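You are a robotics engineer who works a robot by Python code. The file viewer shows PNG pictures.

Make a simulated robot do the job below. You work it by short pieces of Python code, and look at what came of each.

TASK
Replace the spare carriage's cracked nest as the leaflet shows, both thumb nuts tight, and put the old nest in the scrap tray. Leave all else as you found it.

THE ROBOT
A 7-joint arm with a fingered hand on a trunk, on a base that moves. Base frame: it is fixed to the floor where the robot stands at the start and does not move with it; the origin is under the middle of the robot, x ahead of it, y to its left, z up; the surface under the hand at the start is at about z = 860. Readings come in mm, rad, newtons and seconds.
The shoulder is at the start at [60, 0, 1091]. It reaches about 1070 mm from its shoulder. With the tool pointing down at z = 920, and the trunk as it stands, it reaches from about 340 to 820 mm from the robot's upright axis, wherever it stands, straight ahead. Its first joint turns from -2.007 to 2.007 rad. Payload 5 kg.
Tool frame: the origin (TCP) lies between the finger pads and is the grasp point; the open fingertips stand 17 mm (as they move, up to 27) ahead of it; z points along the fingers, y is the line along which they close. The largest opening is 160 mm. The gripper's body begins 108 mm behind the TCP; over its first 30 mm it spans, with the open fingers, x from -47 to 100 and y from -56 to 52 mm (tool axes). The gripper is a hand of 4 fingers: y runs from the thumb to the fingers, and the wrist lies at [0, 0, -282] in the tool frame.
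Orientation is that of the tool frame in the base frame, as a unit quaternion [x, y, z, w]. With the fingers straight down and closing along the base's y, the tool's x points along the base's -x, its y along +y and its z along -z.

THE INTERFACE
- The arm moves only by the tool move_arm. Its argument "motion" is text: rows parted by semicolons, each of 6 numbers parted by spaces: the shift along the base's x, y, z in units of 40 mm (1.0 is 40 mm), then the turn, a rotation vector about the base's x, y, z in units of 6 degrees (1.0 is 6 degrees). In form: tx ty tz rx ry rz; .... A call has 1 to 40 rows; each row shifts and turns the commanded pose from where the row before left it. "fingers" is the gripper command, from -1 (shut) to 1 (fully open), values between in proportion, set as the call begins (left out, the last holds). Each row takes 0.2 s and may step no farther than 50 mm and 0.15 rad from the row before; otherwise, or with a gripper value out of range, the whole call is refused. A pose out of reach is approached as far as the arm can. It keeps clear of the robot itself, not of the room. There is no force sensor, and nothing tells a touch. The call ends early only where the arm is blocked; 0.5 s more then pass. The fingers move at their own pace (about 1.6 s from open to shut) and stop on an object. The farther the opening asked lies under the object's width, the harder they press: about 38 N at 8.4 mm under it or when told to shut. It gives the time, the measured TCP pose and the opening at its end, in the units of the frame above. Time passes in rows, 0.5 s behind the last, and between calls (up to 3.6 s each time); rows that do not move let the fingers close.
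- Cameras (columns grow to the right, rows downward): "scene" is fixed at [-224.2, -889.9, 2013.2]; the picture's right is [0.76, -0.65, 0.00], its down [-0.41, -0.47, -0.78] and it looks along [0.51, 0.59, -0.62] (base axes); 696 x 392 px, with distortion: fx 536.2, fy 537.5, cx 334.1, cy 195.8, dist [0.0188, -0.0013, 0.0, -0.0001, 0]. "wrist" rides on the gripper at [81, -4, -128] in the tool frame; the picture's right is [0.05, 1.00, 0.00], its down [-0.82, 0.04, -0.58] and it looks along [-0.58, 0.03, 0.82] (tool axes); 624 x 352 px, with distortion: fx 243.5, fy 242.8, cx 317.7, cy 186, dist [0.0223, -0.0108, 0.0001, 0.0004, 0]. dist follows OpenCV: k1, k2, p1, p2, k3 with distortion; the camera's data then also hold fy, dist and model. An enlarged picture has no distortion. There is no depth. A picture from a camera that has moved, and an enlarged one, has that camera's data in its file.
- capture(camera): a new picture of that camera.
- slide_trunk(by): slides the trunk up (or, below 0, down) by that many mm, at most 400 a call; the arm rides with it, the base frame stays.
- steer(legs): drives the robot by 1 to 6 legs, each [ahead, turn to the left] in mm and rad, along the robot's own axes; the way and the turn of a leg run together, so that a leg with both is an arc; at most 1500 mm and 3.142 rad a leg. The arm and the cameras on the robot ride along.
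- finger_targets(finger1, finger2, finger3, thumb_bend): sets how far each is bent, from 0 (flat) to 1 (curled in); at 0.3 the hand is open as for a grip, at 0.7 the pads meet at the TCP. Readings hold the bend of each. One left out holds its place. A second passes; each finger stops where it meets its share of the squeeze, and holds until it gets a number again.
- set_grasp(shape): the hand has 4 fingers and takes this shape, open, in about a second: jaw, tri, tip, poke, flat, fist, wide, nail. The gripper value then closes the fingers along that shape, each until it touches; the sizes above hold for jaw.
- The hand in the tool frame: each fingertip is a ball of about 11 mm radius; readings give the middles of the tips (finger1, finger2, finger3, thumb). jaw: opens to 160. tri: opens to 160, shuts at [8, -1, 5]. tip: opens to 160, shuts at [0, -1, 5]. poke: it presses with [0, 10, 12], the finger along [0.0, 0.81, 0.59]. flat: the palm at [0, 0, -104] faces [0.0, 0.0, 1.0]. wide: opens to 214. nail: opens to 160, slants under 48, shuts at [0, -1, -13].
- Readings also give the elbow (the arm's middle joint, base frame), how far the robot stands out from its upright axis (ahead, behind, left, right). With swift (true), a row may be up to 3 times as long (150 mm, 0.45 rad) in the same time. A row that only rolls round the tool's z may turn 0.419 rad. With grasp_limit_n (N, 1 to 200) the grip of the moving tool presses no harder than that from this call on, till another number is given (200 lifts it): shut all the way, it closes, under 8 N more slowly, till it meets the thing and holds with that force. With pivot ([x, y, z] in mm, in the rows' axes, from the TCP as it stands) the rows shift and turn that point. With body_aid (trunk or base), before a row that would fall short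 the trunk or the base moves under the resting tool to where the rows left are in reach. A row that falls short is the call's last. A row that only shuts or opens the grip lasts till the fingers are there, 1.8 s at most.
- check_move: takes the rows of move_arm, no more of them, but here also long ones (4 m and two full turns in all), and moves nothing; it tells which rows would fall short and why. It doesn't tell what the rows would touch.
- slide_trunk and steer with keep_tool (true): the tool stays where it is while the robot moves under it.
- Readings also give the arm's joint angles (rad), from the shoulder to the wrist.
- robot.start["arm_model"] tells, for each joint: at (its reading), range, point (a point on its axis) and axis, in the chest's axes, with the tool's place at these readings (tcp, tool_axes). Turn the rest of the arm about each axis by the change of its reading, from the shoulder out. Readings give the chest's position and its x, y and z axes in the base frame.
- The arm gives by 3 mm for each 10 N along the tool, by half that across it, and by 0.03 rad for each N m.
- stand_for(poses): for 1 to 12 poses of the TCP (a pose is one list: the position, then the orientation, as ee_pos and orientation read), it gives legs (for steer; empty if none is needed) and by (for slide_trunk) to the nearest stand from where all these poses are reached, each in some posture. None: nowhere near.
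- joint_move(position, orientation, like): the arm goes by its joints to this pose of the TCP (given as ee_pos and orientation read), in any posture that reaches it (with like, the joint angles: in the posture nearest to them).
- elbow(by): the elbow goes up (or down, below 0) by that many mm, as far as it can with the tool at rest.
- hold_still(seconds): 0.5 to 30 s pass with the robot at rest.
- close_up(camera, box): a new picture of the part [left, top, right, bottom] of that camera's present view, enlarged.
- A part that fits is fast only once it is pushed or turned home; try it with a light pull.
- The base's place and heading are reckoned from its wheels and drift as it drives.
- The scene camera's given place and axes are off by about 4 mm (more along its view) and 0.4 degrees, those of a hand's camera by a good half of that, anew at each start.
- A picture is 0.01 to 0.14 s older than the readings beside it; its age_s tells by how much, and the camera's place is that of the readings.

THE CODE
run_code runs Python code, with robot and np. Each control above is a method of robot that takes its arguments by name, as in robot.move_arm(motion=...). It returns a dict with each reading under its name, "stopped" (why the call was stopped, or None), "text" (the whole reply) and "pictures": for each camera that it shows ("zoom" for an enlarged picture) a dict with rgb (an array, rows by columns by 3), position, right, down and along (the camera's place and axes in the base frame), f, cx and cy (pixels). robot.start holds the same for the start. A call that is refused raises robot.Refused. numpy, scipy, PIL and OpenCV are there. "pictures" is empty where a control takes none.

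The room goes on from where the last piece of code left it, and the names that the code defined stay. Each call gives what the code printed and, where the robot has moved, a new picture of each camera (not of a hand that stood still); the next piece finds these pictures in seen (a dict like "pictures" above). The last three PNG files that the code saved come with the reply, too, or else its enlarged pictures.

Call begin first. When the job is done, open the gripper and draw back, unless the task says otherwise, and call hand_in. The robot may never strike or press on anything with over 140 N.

Request:
begin()

```text
The code runs in /workdir/runs/start0.
time_s: 0.0
ee_pos: [509.9, -192.2, 1148.7]
orientation: [0.001, 1.0, 0.0, 0.0]
opening: 160.0
shape: jaw
bend: [0.3, 0.3, 0.3, 0.3]
fingertips: [[29.7, 90.2, 6.8], [0.7, 89.4, 6.7], [-29.9, 90.4, 7.7], [-0.8, -92.5, 4.6]]
joint angles: [0.555, 0.15, 0.173, 1.618, -0.52, 1.646, -2.445]
elbow: [145.0, -44.1, 1469.0]
trunk travel left (down, up): [-700.0, 290.0]
robot x, y, heading: [0.1, 2.7, 0.002]
stands out: [577.0, 302.0, 345.0, 345.0]
chest position: [-1.2, -0.5, 1090.9]
chest axes: [[1.0, 0.0, 0.0], [0.0, 1.0, 0.0], [0.0, 0.0, 1.0]]
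at 0 s; pictures: scene, wrist
```

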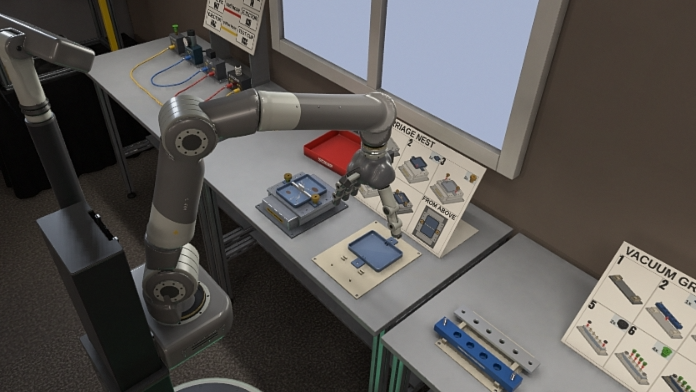

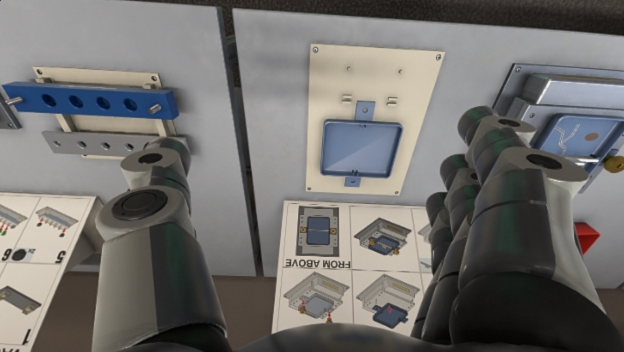

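```python
print(robot.start.keys())
print(robot.start['arm_model'])
for k,v in robot.start['pictures'].items():
    print(k,{a:b for a,b in v.items() if a!='rgb'})
r=robot.close_up(camera='scene',box=[360,110,500,260])
r2=robot.close_up(camera='scene',box=[245,160,365,250])
r3=robot.close_up(camera='wrist',box=[270,190,450,340])
print(r['text'])
```

```text
dict_keys(['stopped', 'text', 'time_s', 'ee_pos', 'orientation', 'opening', 'shape', 'bend', 'fingertips', 'joint angles', 'elbow', 'trunk travel left (down, up)', 'robot x, y, heading', 'stands out', 'chest position', 'chest axes', 'pictures', 'arm_model'])
{'at': [0.55571, 0.1494, 0.17244, 1.61862, -0.52063, 1.64637, -2.44538], 'range': [[-1.95477, 1.95477], [-0.31416, 2.70526], [-2.56563, 2.56563], [0.03491, 2.56563], [-2.86234, 2.86234], [-2.86234, 2.86234], [-3.00197, 3.00197]], 'point': [[60.0, 0.0, -99.9], [60.0, 0.0, 0.1], [74.6, -9.1, 114.8], [145.1, -44.9, 376.9], [266.5, -94.5, 391.3], [510.0, -191.7, 339.5], [510.0, -191.7, 269.5]], 'axis': [[0.0, 0.0, -1.0], [0.5275, 0.8496, 0.0], [0.1264, -0.0785, 0.9889], [0.3754, 0.9265, 0.0256], [0.9111, -0.3639, -0.1936], [0.6645, 0.5553, -0.5001], [0.0, 0.0001, -1.0]], 'slides': [False, False, False, False, False, False, False], 'tcp': [510.1, -191.7, 57.8], 'tool_axes': [[-1.0, 0.0001, 0.0], [0.0001, 1.0, 0.0001], [0.0, 0.0001, -1.0]]}
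scene {'position': array([-224.2, -889.9, 2013.2]), 'right': array([ 0.7558, -0.6549,  0.    ]), 'down': array([-0.4076, -0.4704, -0.7827]), 'along': array([ 0.5125,  0.5915, -0.6224]), 'f': 536.2, 'cx': 334.1, 'cy': 195.8, 'fy': 537.5, 'dist': array([ 0.0188, -0.0013,  0.    , -0.0001,  0.    ]), 'model': 'radial', 'age_s': 0.049}
wrist {'position': array([ 430. , -196. , 1277.1]), 'right': array([-0.0522,  0.9987,  0.    ]), 'down': array([0.8156, 0.0426, 0.5769]), 'along': array([ 0.5762,  0.0301, -0.8168]), 'f': 243.5, 'cx': 317.7, 'cy': 186.0, 'fy': 242.8, 'dist': array([ 0.0223, -0.0108,  0.0001,  0.0004,  0.    ]), 'model': 'radial', 'age_s': 0.032}
2.60 times; it has an f, cx and cy of its own
at 0 s; pictures: 002_zoom.png, 003_zoom.png, 004_zoom.png
```

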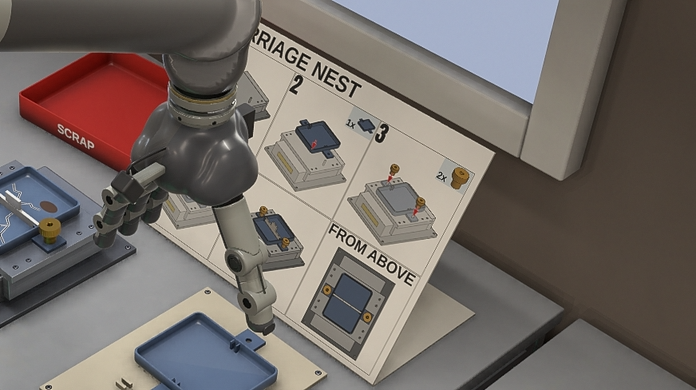

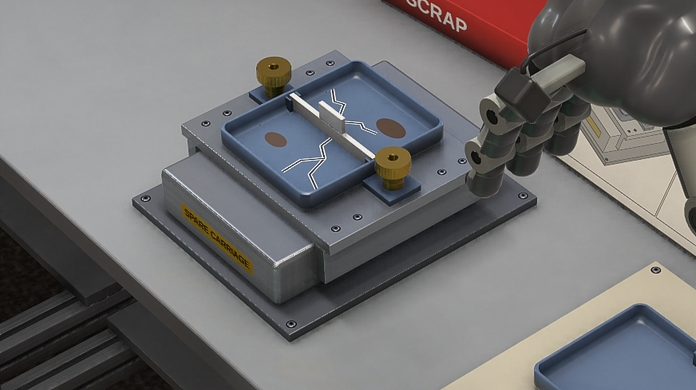

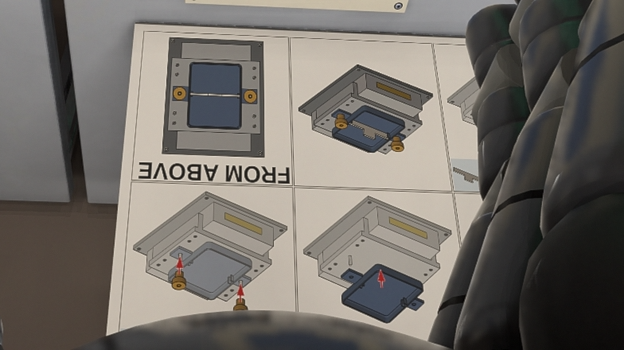

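```python
import cv2, numpy as np
from PIL import Image
from scipy.spatial.transform import Rotation as Rot
np.set_printoptions(precision=1,suppress=True)
def ray(p,u,v):
    fy=p.get('fy',p['f'])
    if p.get('dist') is not None:
        K=np.array([[p['f'],0,p['cx']],[0,fy,p['cy']],[0,0,1]])
        x,y=cv2.undistortPoints(np.array([[[u,v]]],float),K,np.array(p['dist'],float))[0,0]
    else:
        x,y=(u-p['cx'])/p['f'],(v-p['cy'])/fy
    d=np.array(p['along'])+x*np.array(p['right'])+y*np.array(p['down'])
    return np.array(p['position'],float),d/np.linalg.norm(d)
def onz(p,u,v,z):
    o,d=ray(p,u,v); return o+d*(z-o[2])/d[2]
def proj(p,X):
    X=np.array(X,float)-p['position']
    c=np.array([X@p['right'],X@p['down'],X@p['along']])
    x,y=c[0]/c[2],c[1]/c[2]
    if p.get('dist') is not None:
        k=p['dist'];r2=x*x+y*y;s=1+k[0]*r2+k[1]*r2*r2+k[4]*r2**3
        x,y=x*s+2*k[2]*x*y+k[3]*(r2+2*x*x),y*s+k[2]*(r2+2*y*y)+2*k[3]*x*y
    return np.array([p['cx']+p['f']*x,p['cy']+p.get('fy',p['f'])*y])
def tri(obs):
    A=np.zeros((3,3));b=np.zeros(3);rs=[]
    for p,u,v in obs:
        o,d=ray(p,u,v);M=np.eye(3)-np.outer(d,d);A+=M;b+=M@o;rs.append((o,M))
    X=np.linalg.solve(A,b)
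    return X,[round(float(np.linalg.norm(M@(X-o))),2) for o,M in rs]
S={'last':robot.start}
def st(r):
    S['last']=r
    print('pos',r['ee_pos'],'q',r['orientation'],'open',r['opening'],'stopped',r['stopped'],'t',r['time_s'])
    return r
def pose():
    r=S['last'];return np.array(r['ee_pos'],float),Rot.from_quat(r['orientation'])
def rows(p0,R0,p1,R1,step=40,ang=0.13):
    dp=np.array(p1,float)-p0; rv=(R1*R0.inv()).as_rotvec()
    n=int(max(1,np.ceil(np.linalg.norm(dp)/step),np.ceil(np.linalg.norm(rv)/ang)))
    row=list(dp/n/40)+list(np.degrees(rv)/n/6)
    return [row]*n
def fmt(rs): return '; '.join(' '.join('%.5f'%x for x in r) for r in rs)
r=st(robot.move_arm(motion=fmt([[0,0.9,0.3,0,0,0]]*6)))
print(r['text'])
```

```text
pos [510.5, 23.4, 1219.9] q [0.001, 1.0, -0.002, 0.0] open 160.0 stopped None t 1.7
time_s: 1.7
ee_pos: [510.5, 23.4, 1219.9]
orientation: [0.001, 1.0, -0.002, 0.0]
opening: 160.0
shape: jaw
bend: [0.3, 0.3, 0.3, 0.3]
fingertips: [[30.1, 90.4, 6.0], [-0.1, 89.8, 6.3], [-29.6, 90.3, 6.0], [-0.8, -92.5, 4.6]]
joint angles: [0.288, 0.045, 0.36, 1.562, -0.611, 1.864, -2.091]
elbow: [117.5, -3.7, 1474.6]
joints allow a turn about the tool's z of: [5.061, -0.873]
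trunk travel left (down, up): [-700.0, 290.0]
robot x, y, heading: [0.1, 2.7, 0.002]
stands out: [573.0, 302.0, 345.0, 345.0]
chest position: [-1.0, -0.7, 1090.9]
chest axes: [[1.0, 0.0, -0.0002], [0.0, 1.0, 0.0002], [0.0002, -0.0002, 1.0]]
at 2 s; pictures: scene, wrist
```

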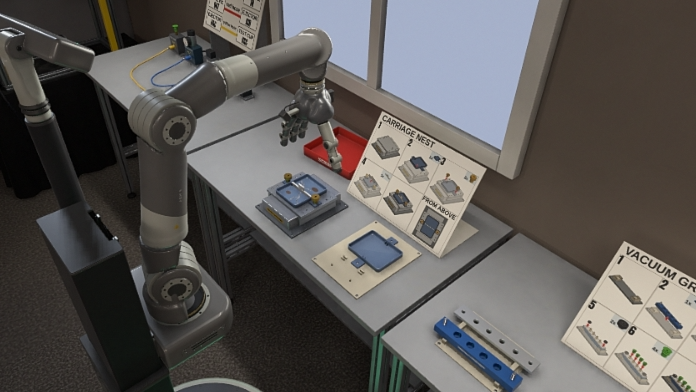

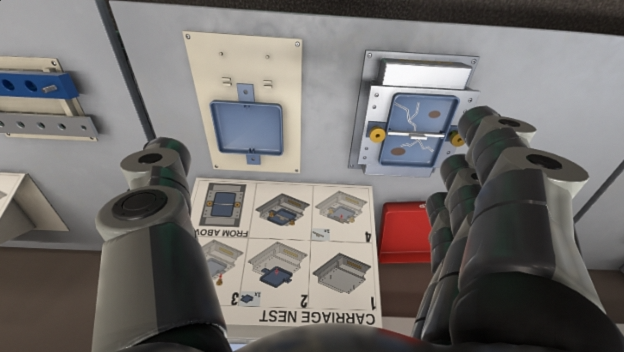

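```python
def zoom(cam,box,name=None,flip=False,scale=1):
    r=robot.close_up(camera=cam,box=[int(x) for x in box]); p=r['pictures']['zoom']
    if name:
        im=p['rgb']
        if flip: im=im[::-1,::-1]
        im=Image.fromarray(np.ascontiguousarray(im))
        if scale!=1: im=im.resize((int(im.width*scale),int(im.height*scale)),Image.LANCZOS)
        im.save(name)
    return p
P1=seen['wrist']
a=zoom('wrist',[245,178,385,257],'a.png',True,2)
b=zoom('wrist',[245,240,385,319],'b.png',True,2)
c=zoom('scene',[345,110,490,260],'c.png',False,2)
```

```text
at 2 s; pictures: a.png, b.png, c.png
```

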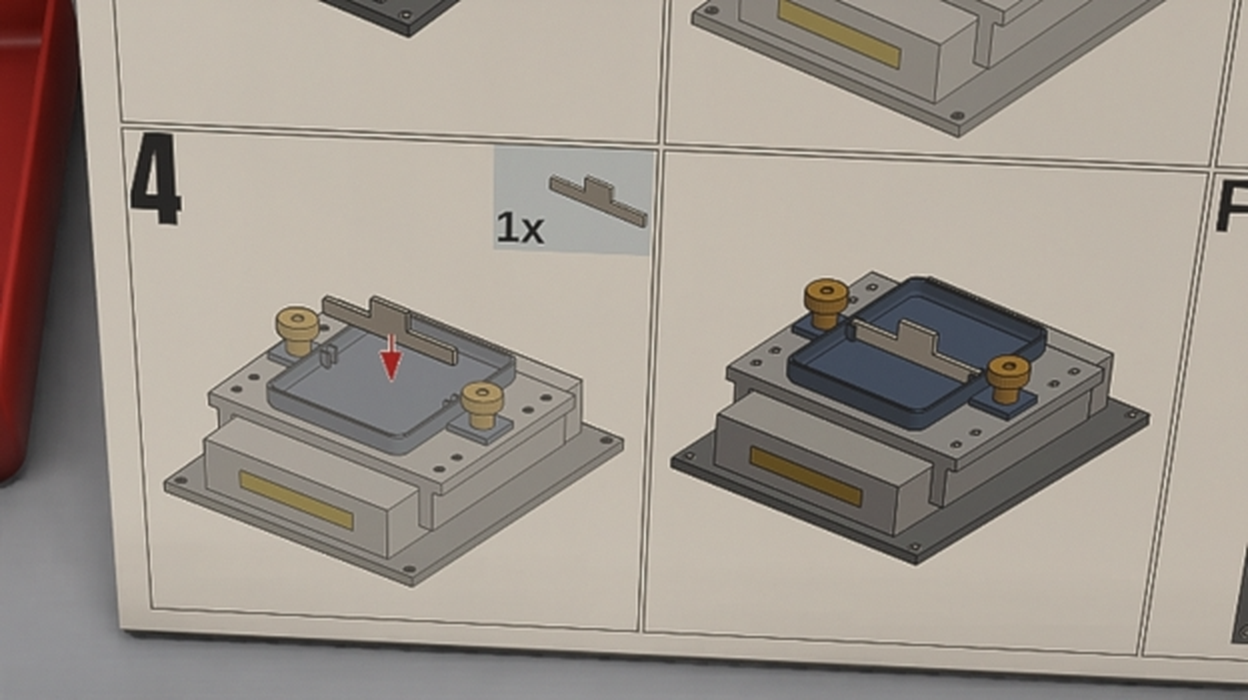

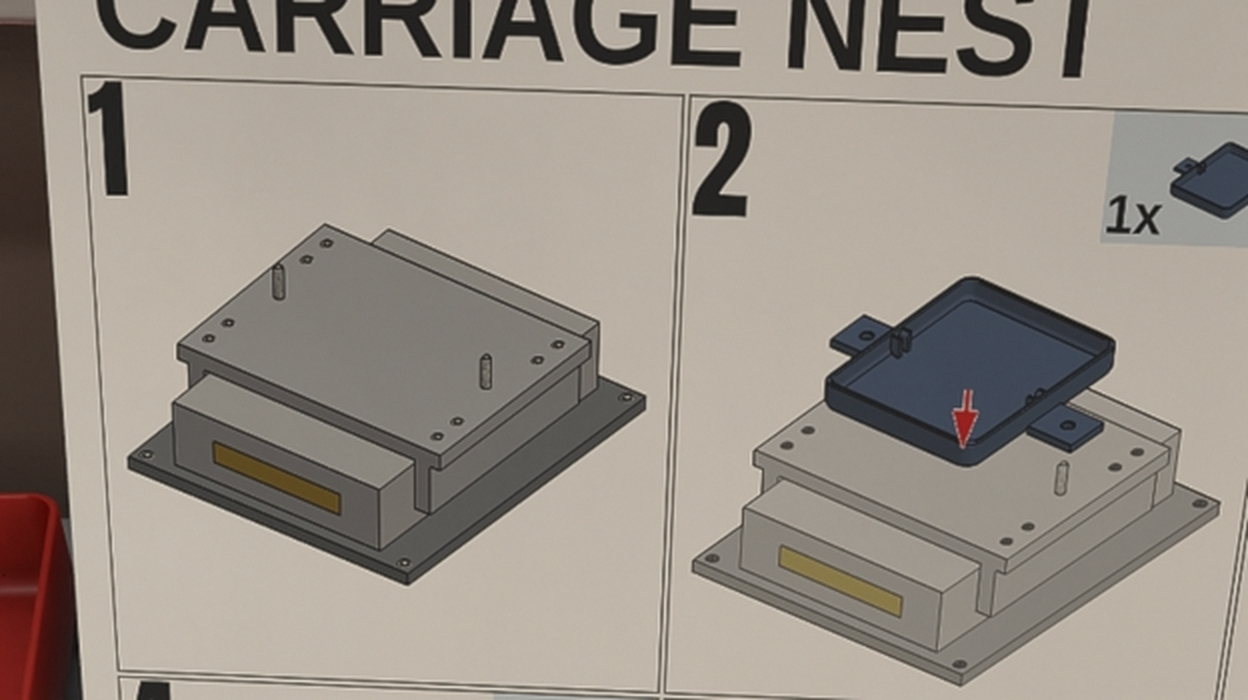

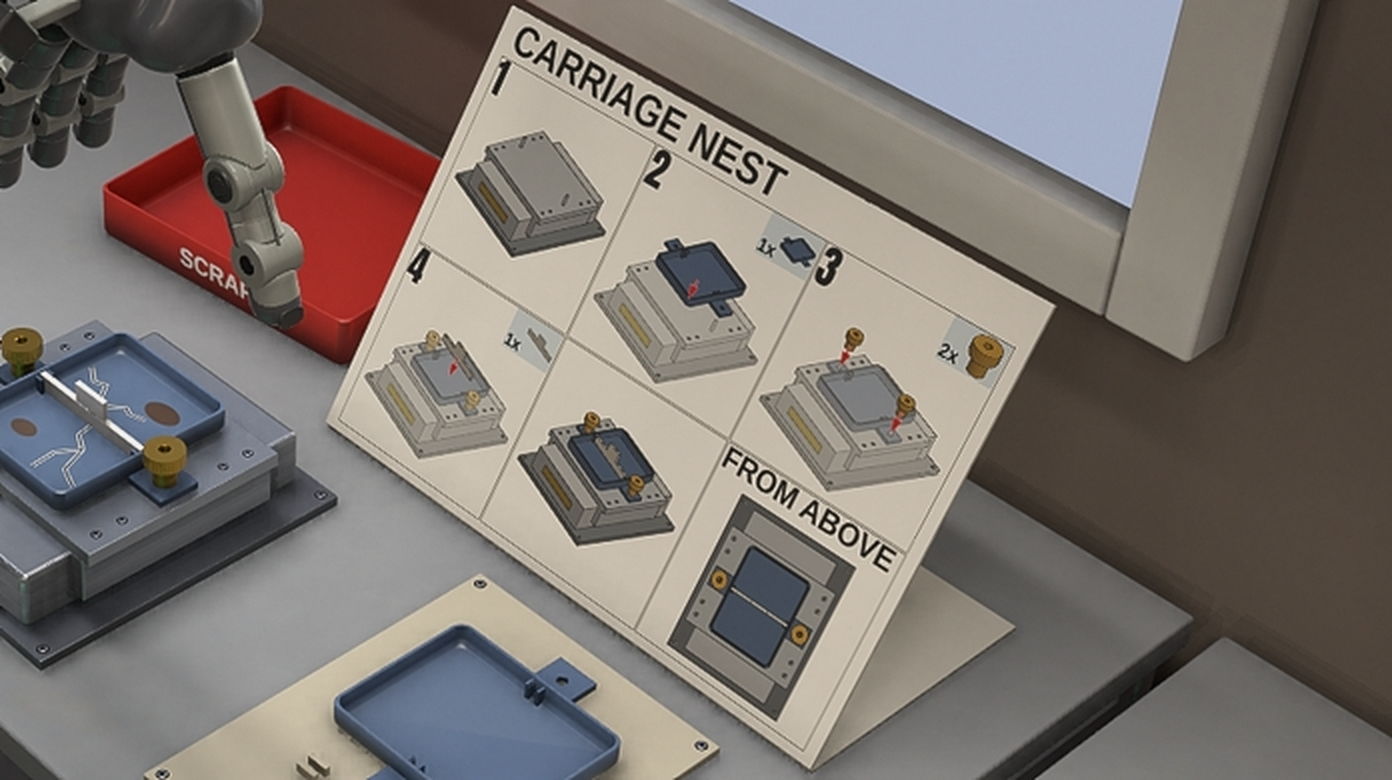

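```python
a=zoom('wrist',[170,25,320,180],'a.png',False,2)
b=zoom('wrist',[345,45,495,180],'b.png',False,2)
c=zoom('wrist',[190,178,290,240],'c.png',True,2)
A1,B1=a,b
print(a['rgb'].shape, {k:v for k,v in a.items() if k!='rgb'})
```

```text
(350, 624, 3) {'position': array([ 428.7,   20.8, 1347.9]), 'right': array([-0.1,  1. , -0. ]), 'down': array([0.8, 0. , 0.6]), 'along': array([ 0.6,  0. , -0.8]), 'f': 552.8, 'cx': 475.9, 'cy': 363.7, 'age_s': 0.035}
at 2 s; pictures: a.png, b.png, c.png
```

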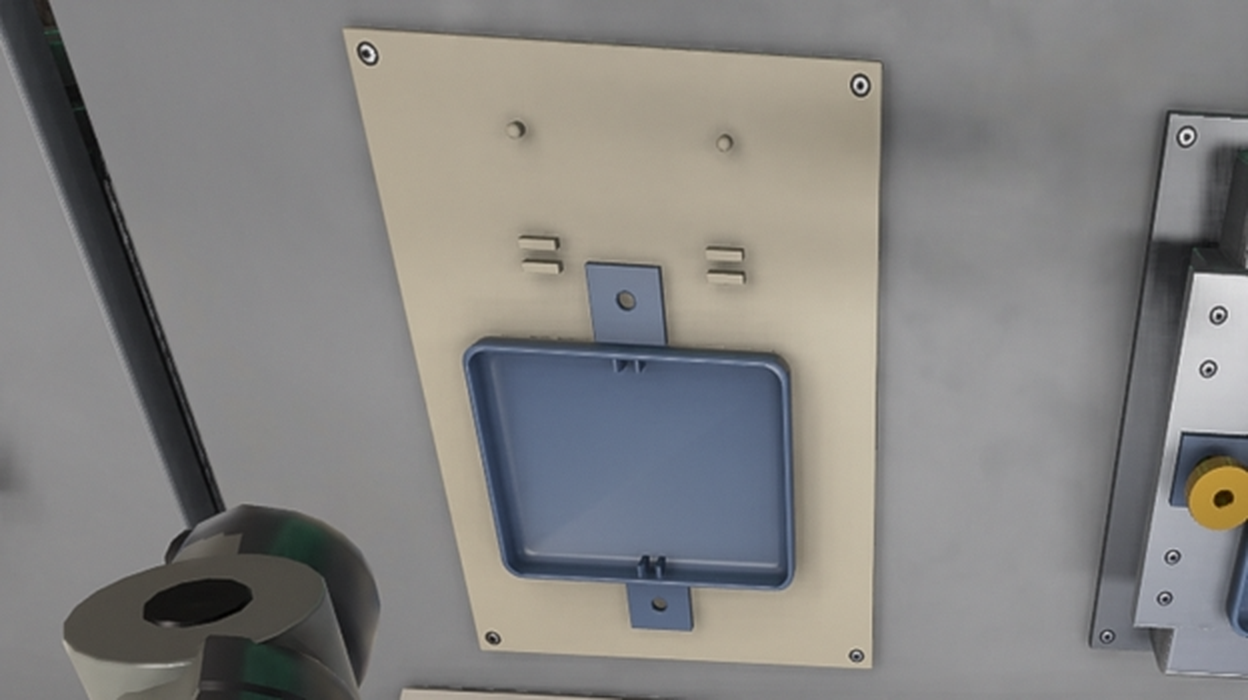

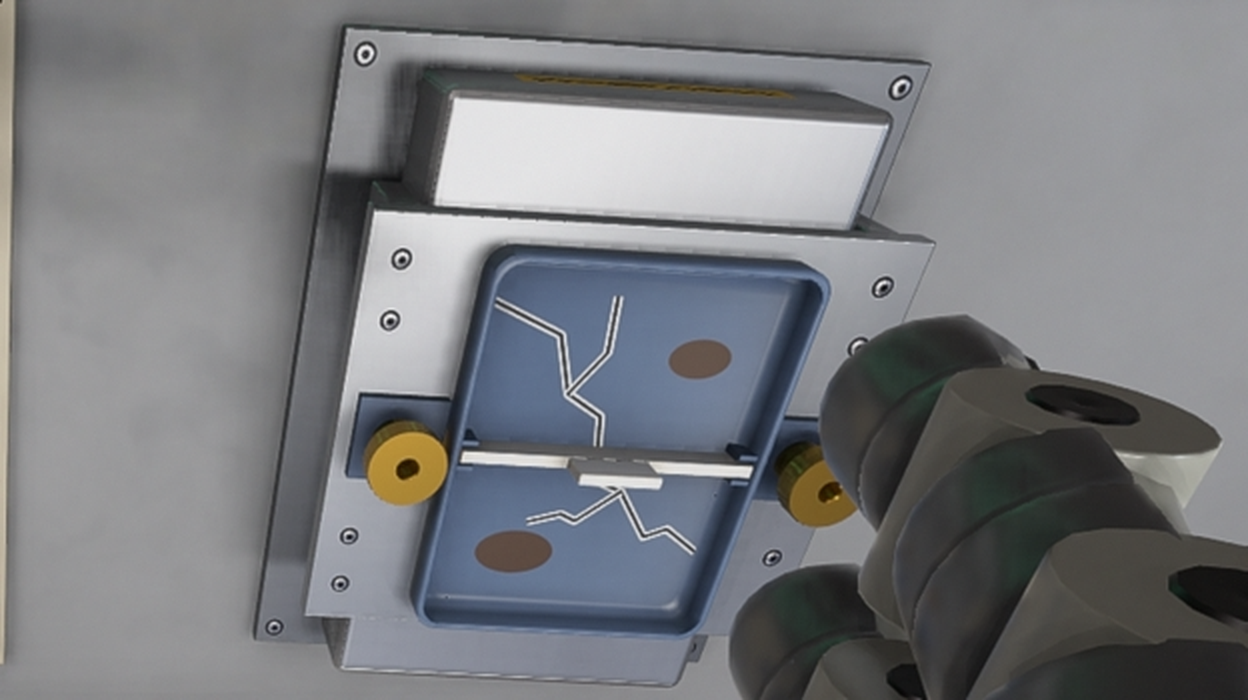

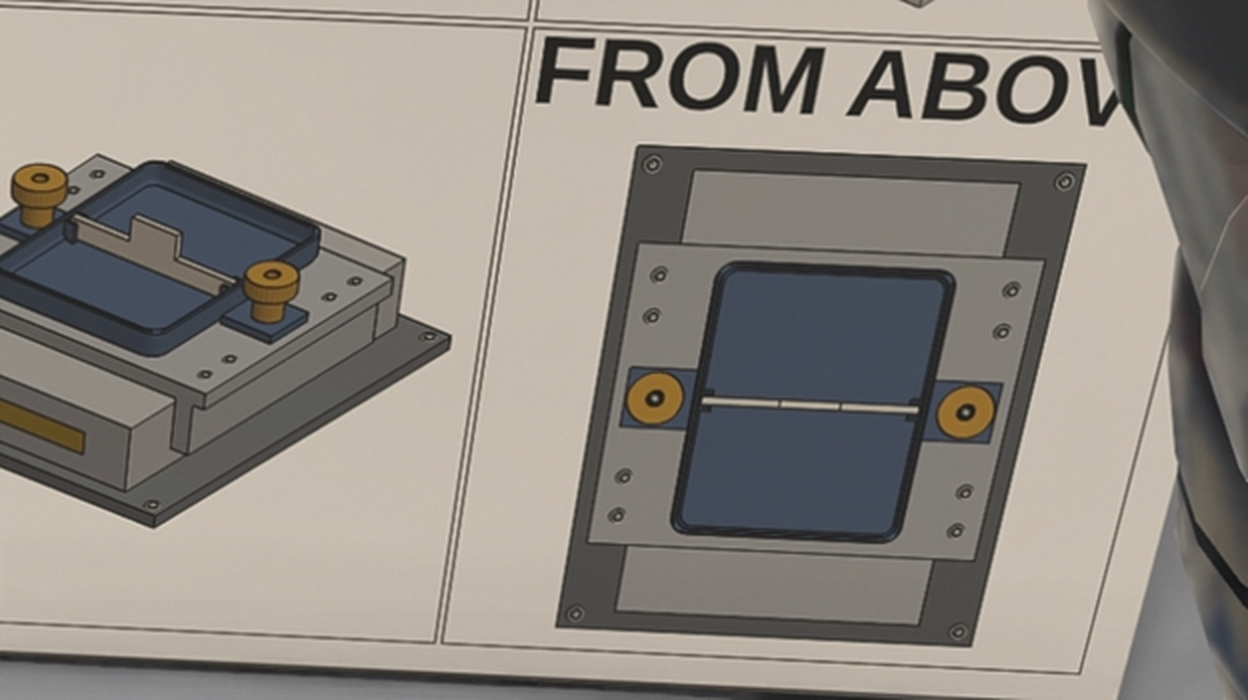

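```python
np.set_printoptions(precision=2,suppress=True)
def Z(p,u,v,s=2): return (p,(u+0.5)/s-0.5,(v+0.5)/s-0.5)
for n,(u,v) in dict(c1=(367,53),c2=(860,85),c3=(492,638),c4=(856,656),peg1=(515,129),peg2=(724,143),h1=(626,300),h2=(659,604)).items():
    print(n,onz(*Z(A1,u,v),864))
for n,(u,v) in dict(n1=(407,468),n2=(830,492),d=(620,482)).items():
    print(n,onz(*Z(B1,u,v),940))
r=st(robot.move_arm(motion=fmt([[0,0.9,-0.5,0,0,0]]*4)))
```

```text
c1 [ 472.97 -198.6   864.  ]
c2 [473.88 -13.84 864.  ]
c3 [ 727.6  -199.85  864.  ]
c4 [728.44 -15.12 864.  ]
peg1 [ 495.61 -147.56  864.  ]
peg2 [496.29 -66.82 864.  ]
h1 [ 557.68 -112.1   864.  ]
h2 [ 703.34 -113.04  864.  ]
n1 [600.6  134.71 940.  ]
n2 [601.68 282.77 940.  ]
d [601.84 209.09 940.  ]
pos [509.3, 168.7, 1140.5] q [0.0, 1.0, -0.001, 0.0] open 160.0 stopped None t 3.1
at 3 s; pictures: scene, wrist
```

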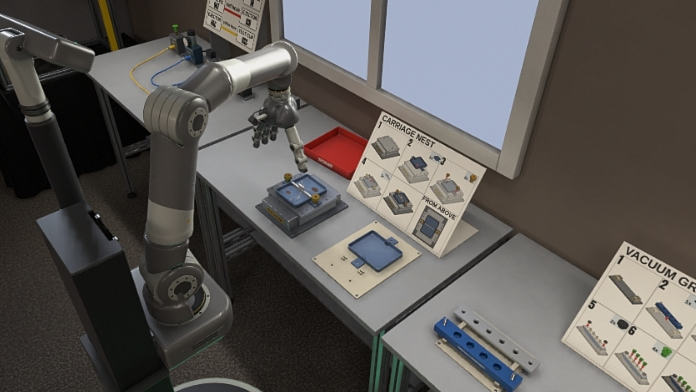

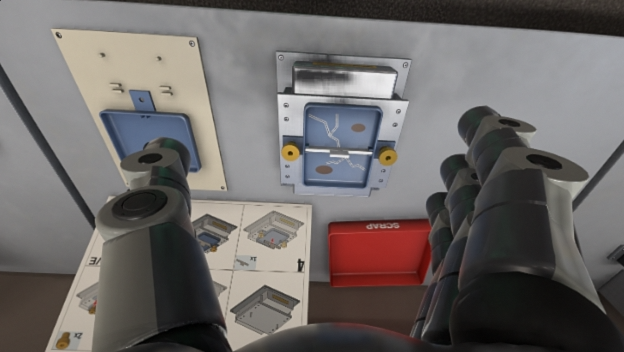

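```python
def go(p=None,R=None,step=40,ang=0.13,pad=0,**kw):
    p0,R0=S['cmd']
    p=p0 if p is None else np.array(p,float); R=R0 if R is None else R
    rs=rows(p0,R0,p,R,step,ang)+[[0]*6]*pad
    for i in range(0,len(rs),40):
        r=robot.move_arm(motion=fmt(rs[i:i+40]),**kw)
        if r['stopped']: break
    S['cmd']=(p,R)
    st(r)
    if r['stopped']: print(r['text']); S['cmd']=pose()
    return r
S['cmd']=(np.array([510,168,1140.7]),Rot.from_quat([0,1,0,0]))
B2=zoom('wrist',[270,110,410,189],'a.png',False,2)
A2=zoom('wrist',[40,22,220,130],'c.png',False,2)
r=go([540,200,1040])
B3=zoom('wrist',[210,90,430,214],'b.png',False,2)
```

```text
pos [539.4, 199.6, 1038.6] q [-0.001, 1.0, -0.001, -0.001] open 160.0 stopped None t 4.2
at 4 s; pictures: scene, wrist, a.png, c.png, b.png
```

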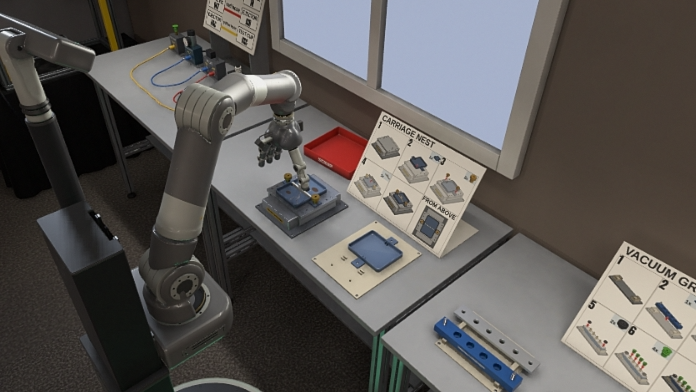

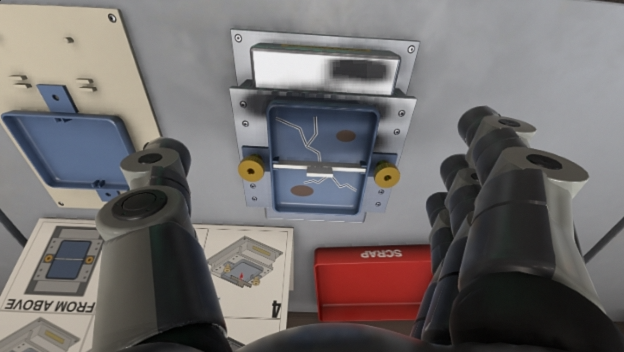

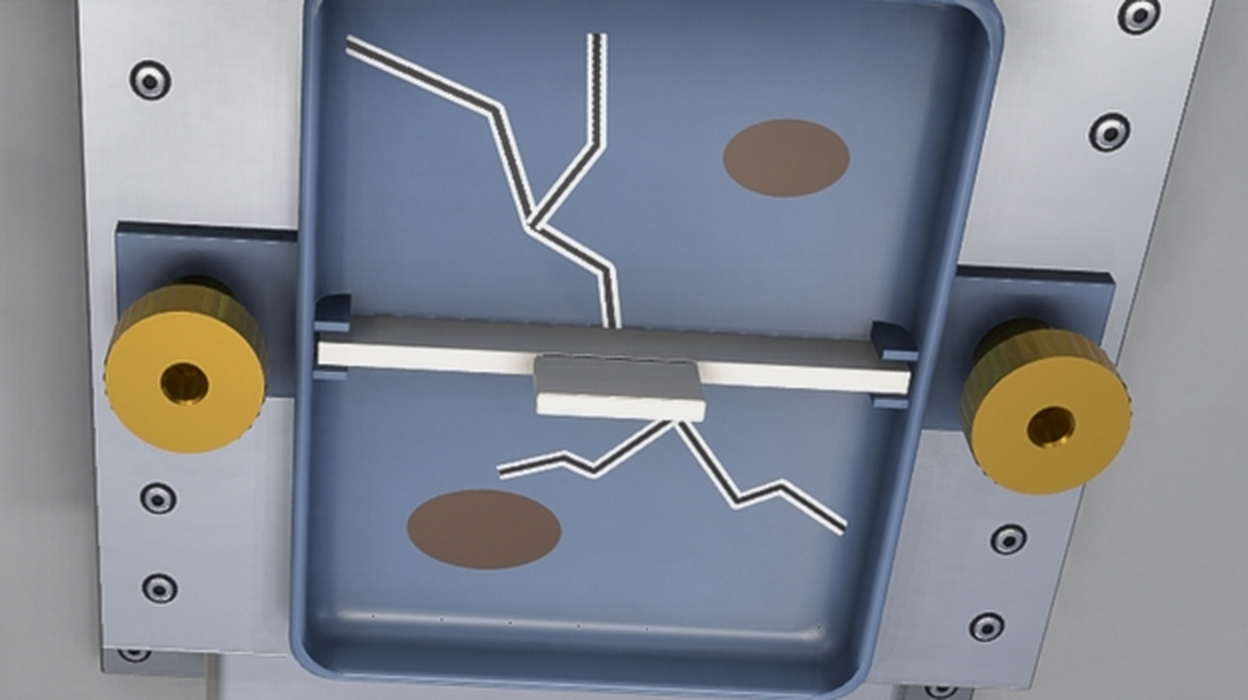

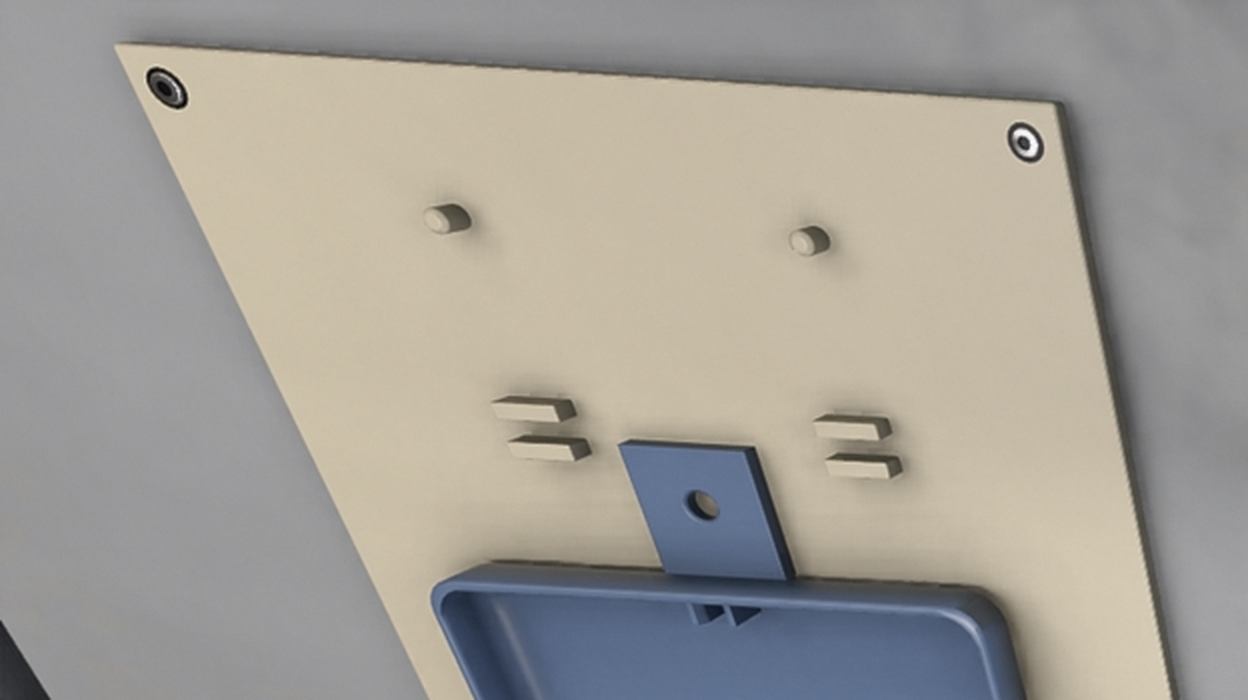

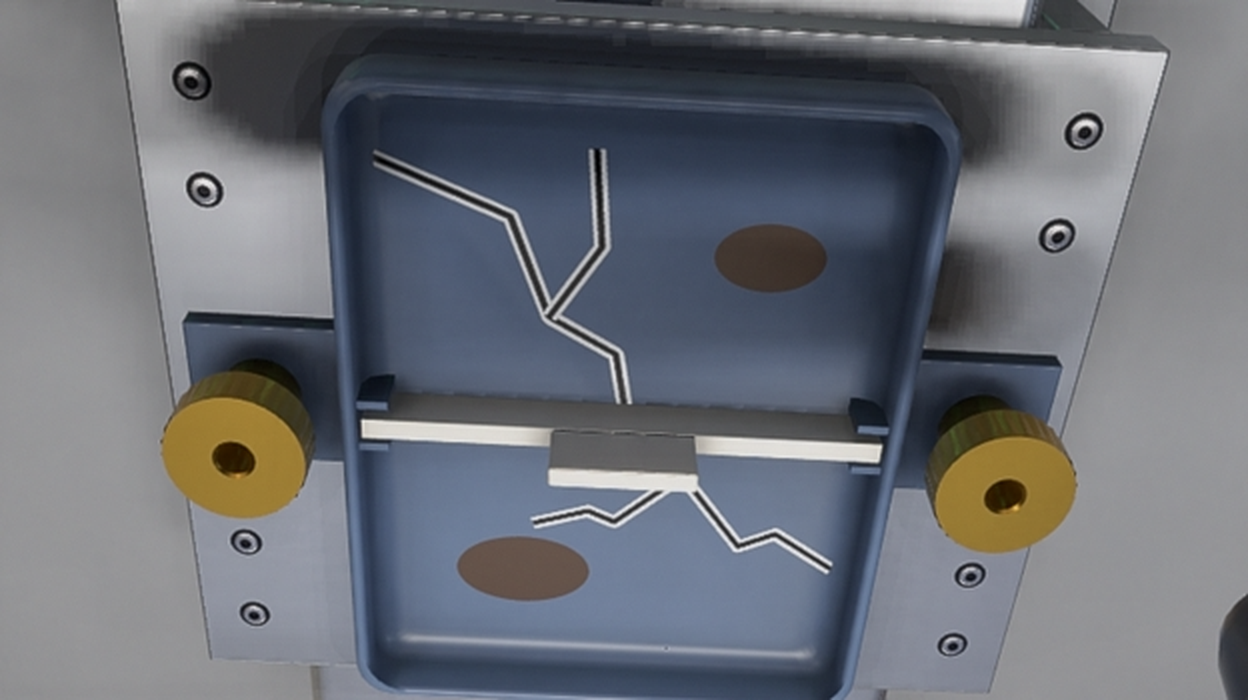

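```python
F={
'nutR':[Z(B1,407,468),Z(B2,184,383),Z(B3,234,459)],
'nutL':[Z(B1,830,492),Z(B2,1051,427),Z(B3,1005,496)],
'tabR':[Z(B1,579,479),Z(B2,537,403),Z(B3,549,478)],
'tabL':[Z(B1,662,483),Z(B2,704,411),Z(B3,697,483)],
'divR':[Z(B1,461,456),Z(B2,319,352),Z(B3,362,428)],
'divL':[Z(B1,753,471),Z(B2,908,382),Z(B3,881,454)],
'crack':[Z(B1,569,394),Z(B2,532,226),Z(B3,550,317)],
'sR2':[Z(B1,390,320),Z(B2,150,80),Z(B3,204,189)],
'sR3':[Z(B1,349,536),Z(B2,157,498),Z(B3,246,542)],
'sL1':[Z(B1,883,287),Z(B2,1139,15),Z(B3,1084,131)],
'sL3':[Z(B1,772,558),Z(B2,1008,539),Z(B3,969,575)],
'earR':[Z(B1,359,397),Z(B2,117,233),Z(B3,185,322)],
'c1':[Z(A1,367,53),Z(A2,165,88)],
'c2':[Z(A1,860,85),Z(A2,1024,143)],
'peg1':[Z(A1,514,130),Z(A2,436,219)],
'peg2':[Z(A1,724,143),Z(A2,803,242)],
'h1':[Z(A1,626,300),Z(A2,701,505)],
's1':[Z(A1,519,243),Z(A2,494,409)],
's2':[Z(A1,522,267),Z(A2,511,448)],
's3':[Z(A1,707,254),Z(A2,816,427)],
's4':[Z(A1,708,277),Z(A2,828,466)],
}
for k,v in F.items(): print(k,*tri(v))
```

```text
nutR [597.29 132.24 949.5 ] [0.65, 0.55, 0.18]
nutL [598.5  277.45 948.73] [0.5, 0.63, 0.36]
tabR [598.14 190.86 949.57] [0.66, 0.44, 0.37]
tabL [597.58 218.66 950.42] [0.52, 0.61, 0.28]
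divR [597.72 153.9  935.4 ] [0.52, 0.43, 0.13]
divL [597.09 255.18 937.45] [0.59, 0.65, 0.44]
crack [577.75 189.54 924.11] [0.32, 0.55, 0.29]
sR2 [556.95 124.4  920.11] [0.27, 0.49, 0.23]
sR3 [637.23 123.95 920.25] [0.34, 0.33, 0.17]
sL1 [538.17 285.96 918.63] [0.4, 0.75, 0.45]
sL3 [638.34 284.79 919.43] [0.41, 0.47, 0.29]
earR [583.39 118.18 922.29] [0.45, 0.55, 0.1]
c1 [ 472.77 -197.35  866.75] [0.06, 0.06]
c2 [473.9  -13.72 865.61] [0.17, 0.17]
peg1 [ 494.65 -144.62  873.71] [0.02, 0.02]
peg2 [495.32 -65.35 872.08] [0.16, 0.16]
h1 [ 556.03 -110.2   870.9 ] [0.18, 0.18]
s1 [ 535.37 -150.17  872.6 ] [0.03, 0.03]
s2 [ 544.77 -151.02  871.28] [0.12, 0.12]
s3 [535.64 -74.86 872.61] [0.01, 0.01]
s4 [544.77 -75.26 871.91] [0.08, 0.08]
at 4 s; pictures: none, as the robot has not moved
```

```python
import time,datetime
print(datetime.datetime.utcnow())
def camtool(p,r):
    R=Rot.from_quat(r['orientation']).as_matrix()
    return R.T@(p['position']-np.array(r['ee_pos'])), (R.T@np.c_[p['right'],p['down'],p['along']]).T
np.set_printoptions(precision=4,suppress=True)
print(camtool(robot.start['pictures']['wrist'],robot.start))
print(camtool(B3,S['last']))
r=st(robot.set_grasp(shape='tip'));print(r['text'])
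for f in [0,-0.5,-0.65,-0.8,-1]:
    r=robot.move_arm(motion='0 0 0 0 0 0',fingers=f)
    print(f,r['opening'],r['fingertips'],r['bend'],r['ee_pos'],r['time_s'])
    print(camtool(r['pictures']['wrist'],r)[0])
st(r)
```

```text
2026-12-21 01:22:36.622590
(array([  79.8922,   -3.9598, -128.4   ]), array([[ 0.0542,  0.9986,  0.    ],
       [-0.8155,  0.0442, -0.5769],
       [-0.5761,  0.0313,  0.8168]]))
(array([  80.1645,   -2.8988, -129.3342]), array([[ 0.0487,  0.9988,  0.0019],
       [-0.8166,  0.0409, -0.5757],
       [-0.5751,  0.0265,  0.8177]]))
pos [539.6, 199.5, 1038.6] q [-0.001, 1.0, 0.0, 0.0] open 160.0 stopped None t 5.1
time_s: 5.1
ee_pos: [539.6, 199.5, 1038.6]
orientation: [-0.001, 1.0, 0.0, 0.0]
opening: 160.0
shape: tip
bend: [0.03, 0.3, 0.03, 0.28]
fingertips: [[30.0, 123.4, -14.1], [-0.1, 89.8, 6.3], [-29.9, 123.0, -13.9], [0.2, -93.4, 4.1]]
joint angles: [0.014, 0.314, 0.494, 1.721, -0.543, 1.353, -1.426]
elbow: [211.5, 17.7, 1445.6]
trunk travel left (down, up): [-700.0, 290.0]
robot x, y, heading: [0.1, 2.7, 0.002]
stands out: [592.0, 302.0, 345.0, 345.0]
chest position: [-1.1, -0.4, 1090.9]
chest axes: [[1.0, 0.0, -0.0001], [0.0, 1.0, -0.0001], [0.0001, 0.0001, 1.0]]
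0 78.9 [[30.1, 123.7, -13.4], [0.7, 48.9, 6.3], [-30.5, 122.9, -13.4], [0.3, -52.8, 4.8]] [0.03, 0.51, 0.03, 0.5] [539.5, 199.5, 1038.6] 7.2
Traceback (most recent call last):
  File "code8", line 14, in <module>
    print(camtool(r['pictures']['wrist'],r)[0])
                  ~~~~~~~~~~~~~^^^^^^^^^
KeyError: 'wrist'
at 7 s; pictures: scene, wrist
```

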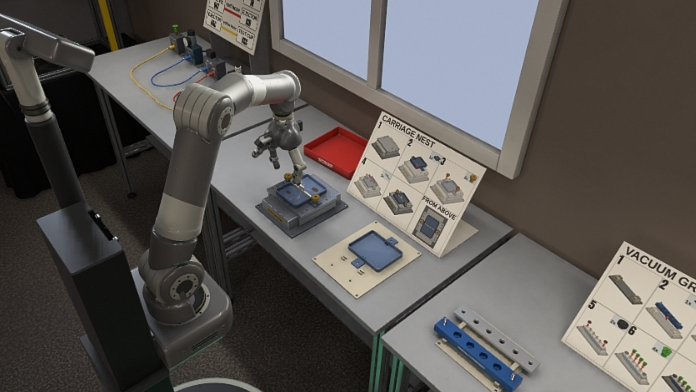

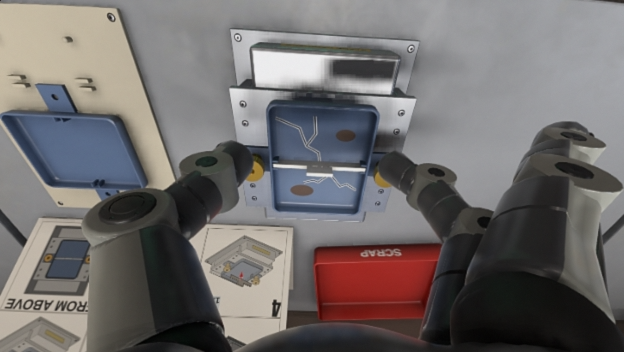

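```python
for f in [-0.4,-0.5,-0.65,-0.8,-0.9,-1]:
    r=robot.move_arm(motion='0 0 0 0 0 0',fingers=f)
    print(f,r['opening'],r['fingertips'],r['bend'],r['ee_pos'],r['orientation'],r['time_s'])
    c=robot.capture(camera='wrist')
    print(list(c.keys())[:8], camtool(c['pictures']['wrist'],r)[0], c['pictures']['wrist']['position'],c['pictures']['wrist']['along'])
st(r)
a=zoom('wrist',[230,130,410,230],'a.png',False,2)
a=zoom('scene',[245,110,345,210],'b.png',False,2)
```

```text
-0.4 47.8 [[30.4, 123.2, -15.5], [0.4, 33.5, 6.4], [-30.0, 124.0, -14.9], [0.5, -36.0, 3.9]] [0.02, 0.59, 0.02, 0.58] [539.6, 199.5, 1038.6] [-0.001, 1.0, 0.0, 0.0] 8.5
['stopped', 'text', 'taken', 'pictures'] [  80.707    -3.4386 -129.3   ] [ 458.9  195.9 1167.9] [ 0.5762  0.0293 -0.8168]
-0.5 36.4 [[29.4, 123.8, -13.9], [-0.3, 29.6, 6.3], [-29.9, 124.2, -13.9], [-0.3, -31.0, 4.5]] [0.02, 0.61, 0.02, 0.61] [539.6, 199.5, 1038.6] [-0.001, 1.0, 0.0, 0.0] 9.4
['stopped', 'text', 'taken', 'pictures'] [  80.707    -3.4386 -129.3   ] [ 458.9  195.9 1167.9] [ 0.5762  0.0293 -0.8168]
-0.65 26.6 [[29.6, 122.5, -11.4], [0.0, 24.3, 6.0], [-29.7, 121.5, -11.7], [-0.3, -25.5, 3.8]] [0.03, 0.63, 0.03, 0.63] [539.6, 199.5, 1038.6] [-0.001, 1.0, 0.0, 0.0] 10.5
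['stopped', 'text', 'taken', 'pictures'] [  80.707    -3.4386 -129.3   ] [ 458.9  195.9 1167.9] [ 0.5762  0.0293 -0.8168]
-0.8 13.6 [[29.5, 122.6, -13.0], [-0.1, 14.4, 5.4], [-30.3, 123.7, -12.3], [-0.2, -18.5, 2.7]] [0.03, 0.68, 0.03, 0.67] [539.6, 199.5, 1038.6] [-0.001, 1.0, 0.0, 0.0] 11.6
['stopped', 'text', 'taken', 'pictures'] [  80.707    -3.4386 -129.3   ] [ 458.9  195.9 1167.9] [ 0.5762  0.0293 -0.8168]
-0.9 7.9 [[29.7, 123.5, -15.3], [-0.5, 13.1, 6.2], [-29.6, 124.0, -14.9], [-0.2, -16.7, 4.7]] [0.02, 0.69, 0.02, 0.68] [539.5, 199.5, 1038.6] [-0.001, 1.0, 0.0, 0.0] 12.7
['stopped', 'text', 'taken', 'pictures'] [  80.607    -3.4388 -129.3   ] [ 458.9  195.9 1167.9] [ 0.5762  0.0293 -0.8168]
-1 0.0 [[30.6, 120.3, -11.3], [0.1, 7.5, 4.6], [-30.1, 119.8, -11.6], [0.0, -9.4, 2.7]] [0.06, 0.71, 0.06, 0.71] [539.6, 199.5, 1038.6] [-0.001, 1.0, 0.0, 0.0] 13.6
['stopped', 'text', 'taken', 'pictures'] [  80.7072   -3.5386 -129.3   ] [ 458.9  195.8 1167.9] [ 0.5762  0.0292 -0.8168]
pos [539.6, 199.5, 1038.6] q [-0.001, 1.0, 0.0, 0.0] open 0.0 stopped None t 13.6
at 14 s; pictures: scene, wrist, a.png, b.png
```

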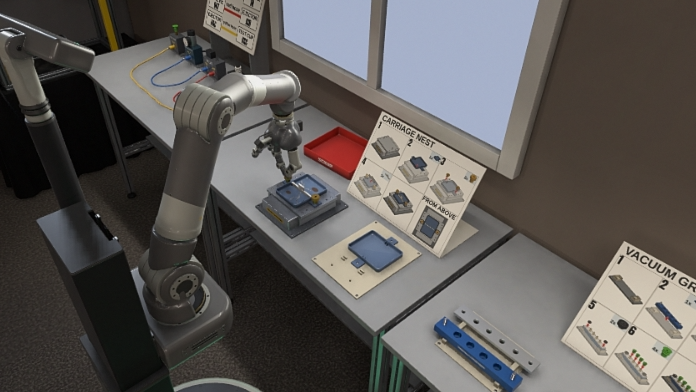

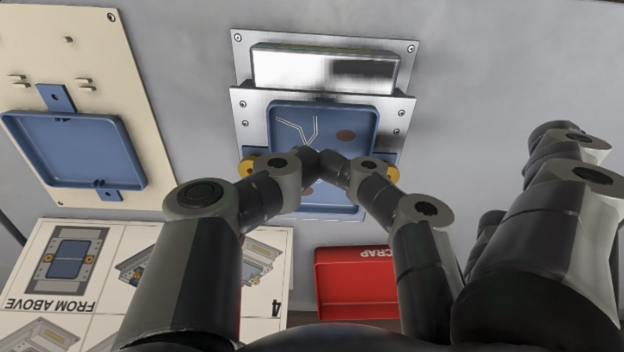

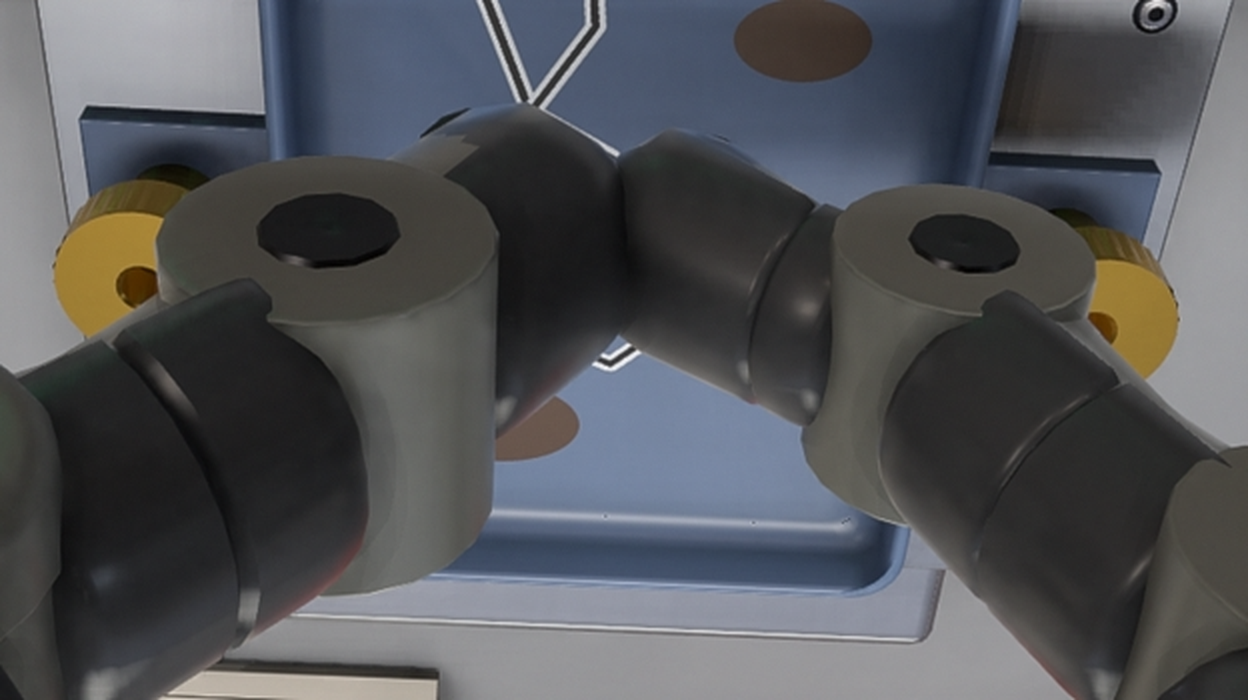

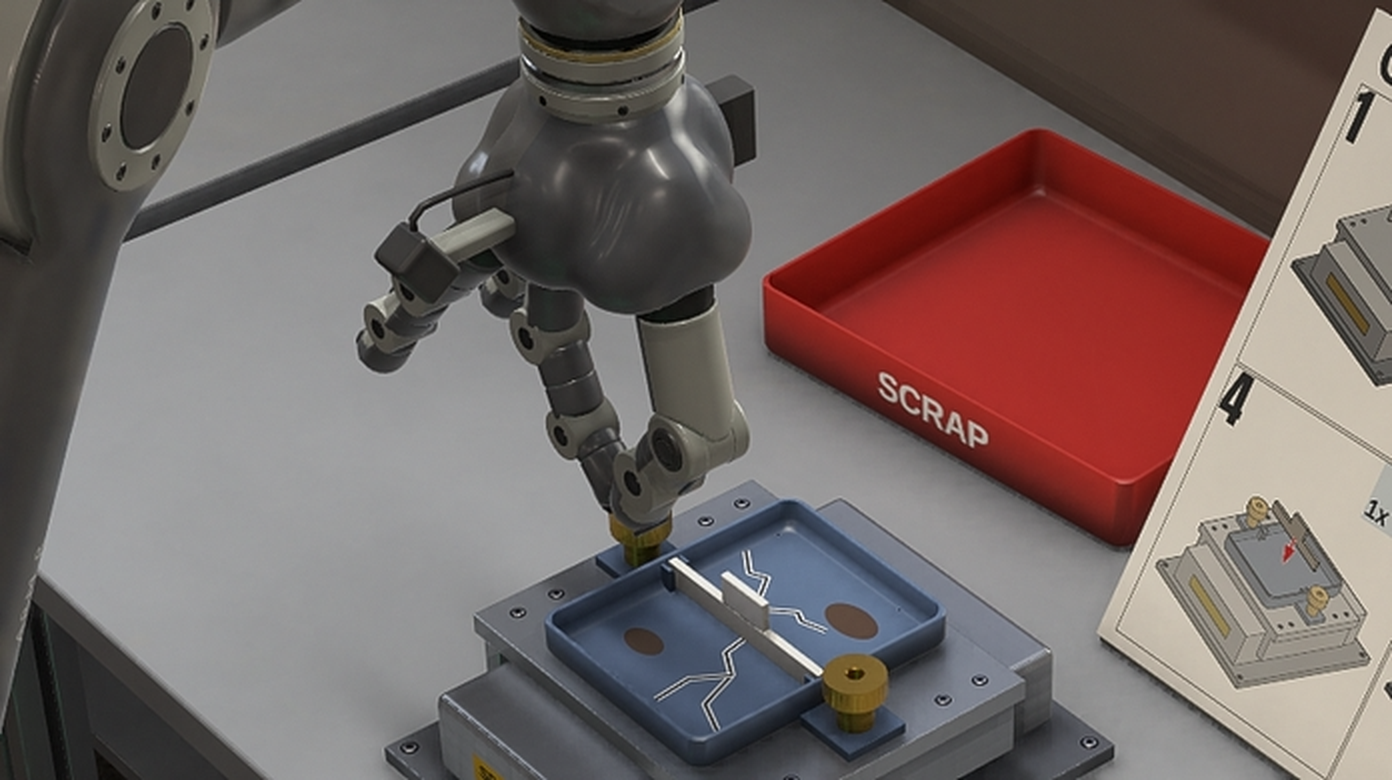

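```python
np.set_printoptions(precision=2,suppress=True)
SC=robot.start['pictures']['scene']
print('leaf top-left',*tri([(SC,382,111),(P1,382,327)]))
print('leaf bot-left',*tri([(SC,347,191),(P1,373,186)]))
print('leaf bot-right',onz(SC,440,257,860))
W=seen['wrist']
print('tray',onz(W,314,250,890),onz(W,320,322,890), onz(SC,304,147,890),onz(SC,339,126,890),onz(SC,350,173,890))
R0=Rot.from_quat([0,1,0,0])
def RY(deg): return Rot.from_euler('z',deg,degrees=True)*R0
def ortho(p,c,half,res=0.1):
    hx,hy=(half,half) if np.isscalar(half) else half
    # picture: up = +x, left = +y  (seen from above, from the robot)
    xs=c[0]-np.arange(-hx,hx+1e-6,res); ys=c[1]-np.arange(-hy,hy+1e-6,res)
    X,Y=np.meshgrid(xs,ys,indexing='ij')
    D=np.stack([X,Y,np.full_like(X,c[2])],-1)-p['position']
    x=D@p['right']/(D@p['along']); y=D@p['down']/(D@p['along'])
    if p.get('dist') is not None:
        k=p['dist'];r2=x*x+y*y;s=1+k[0]*r2+k[1]*r2*r2
        x,y=x*s+2*k[2]*x*y+k[3]*(r2+2*x*x),y*s+k[2]*(r2+2*y*y)+2*k[3]*x*y
    u=(p['cx']+p['f']*x).astype(np.float32); v=(p['cy']+p.get('fy',p['f'])*y).astype(np.float32)
    return cv2.remap(p['rgb'],u,v,cv2.INTER_CUBIC),xs,ys
def cap(cam='wrist'): return robot.capture(camera=cam)['pictures'][cam]
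def zoomat(W,X,w=104,cam='wrist'):
    H,Wd=W['rgb'].shape[:2]
    u,v=proj(W,X); h=w*H/Wd
    if (np.array(X)-W['position'])@W['along']<20 or not(6<u<Wd-6 and 6<v<H-6): return None
    l=min(max(u-w/2,0),Wd-w); t=min(max(v-h/2,0),H-h)
    return zoom(cam,[l,t,l+w,t+h])
LM={'R1':[537,124.6,919],'R2':[557,124.4,919],'R3':[637.5,124,919],'R4':[657.5,124,919],
    'L1':[538,285.6,919],'L2':[558,285.5,919],'L3':[638.3,285,919],'L4':[658.3,285,919],
    'c1':[472.8,-197.4,866],'c2':[473.9,-13.7,866],'c3':[727,-199,866],'c4':[728,-15,866]}
r=st(robot.move_arm(motion='0 0 0 0 0 0',fingers=1))
VIEWS=[]
def collect():
    W=cap(); d={'W':W,'r':S['last'],'z':{}}
    for k,X in LM.items():
        z=zoomat(W,X)
        if z is not None: d['z'][k]=z
    VIEWS.append(d); return d
d=collect()
tiles=[ortho(z,LM[k],8,0.1)[0] for k,z in d['z'].items()]
Image.fromarray(np.hstack(tiles)).save('a.png');print(list(d['z']))
```

```text
leaf top-left [ 896.67  165.32 1136.52] [7.88, 7.88]
leaf bot-left [741.21 159.66 899.06] [1.52, 1.52]
leaf bot-right [ 773.12 -227.32  860.  ]
tray [789.75 206.29 890.  ] [1036.38  230.51  890.  ] [808.81 476.94 890.  ] [1010.14  504.6   890.  ] [828.47 238.7  890.  ]
pos [539.6, 199.5, 1038.6] q [-0.001, 1.0, 0.0, 0.0] open 160.2 stopped None t 14.7
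['R1', 'R2', 'R3', 'R4', 'L1', 'L2', 'L3', 'L4', 'c2', 'c3', 'c4']
at 15 s; pictures: scene, wrist, a.png
```

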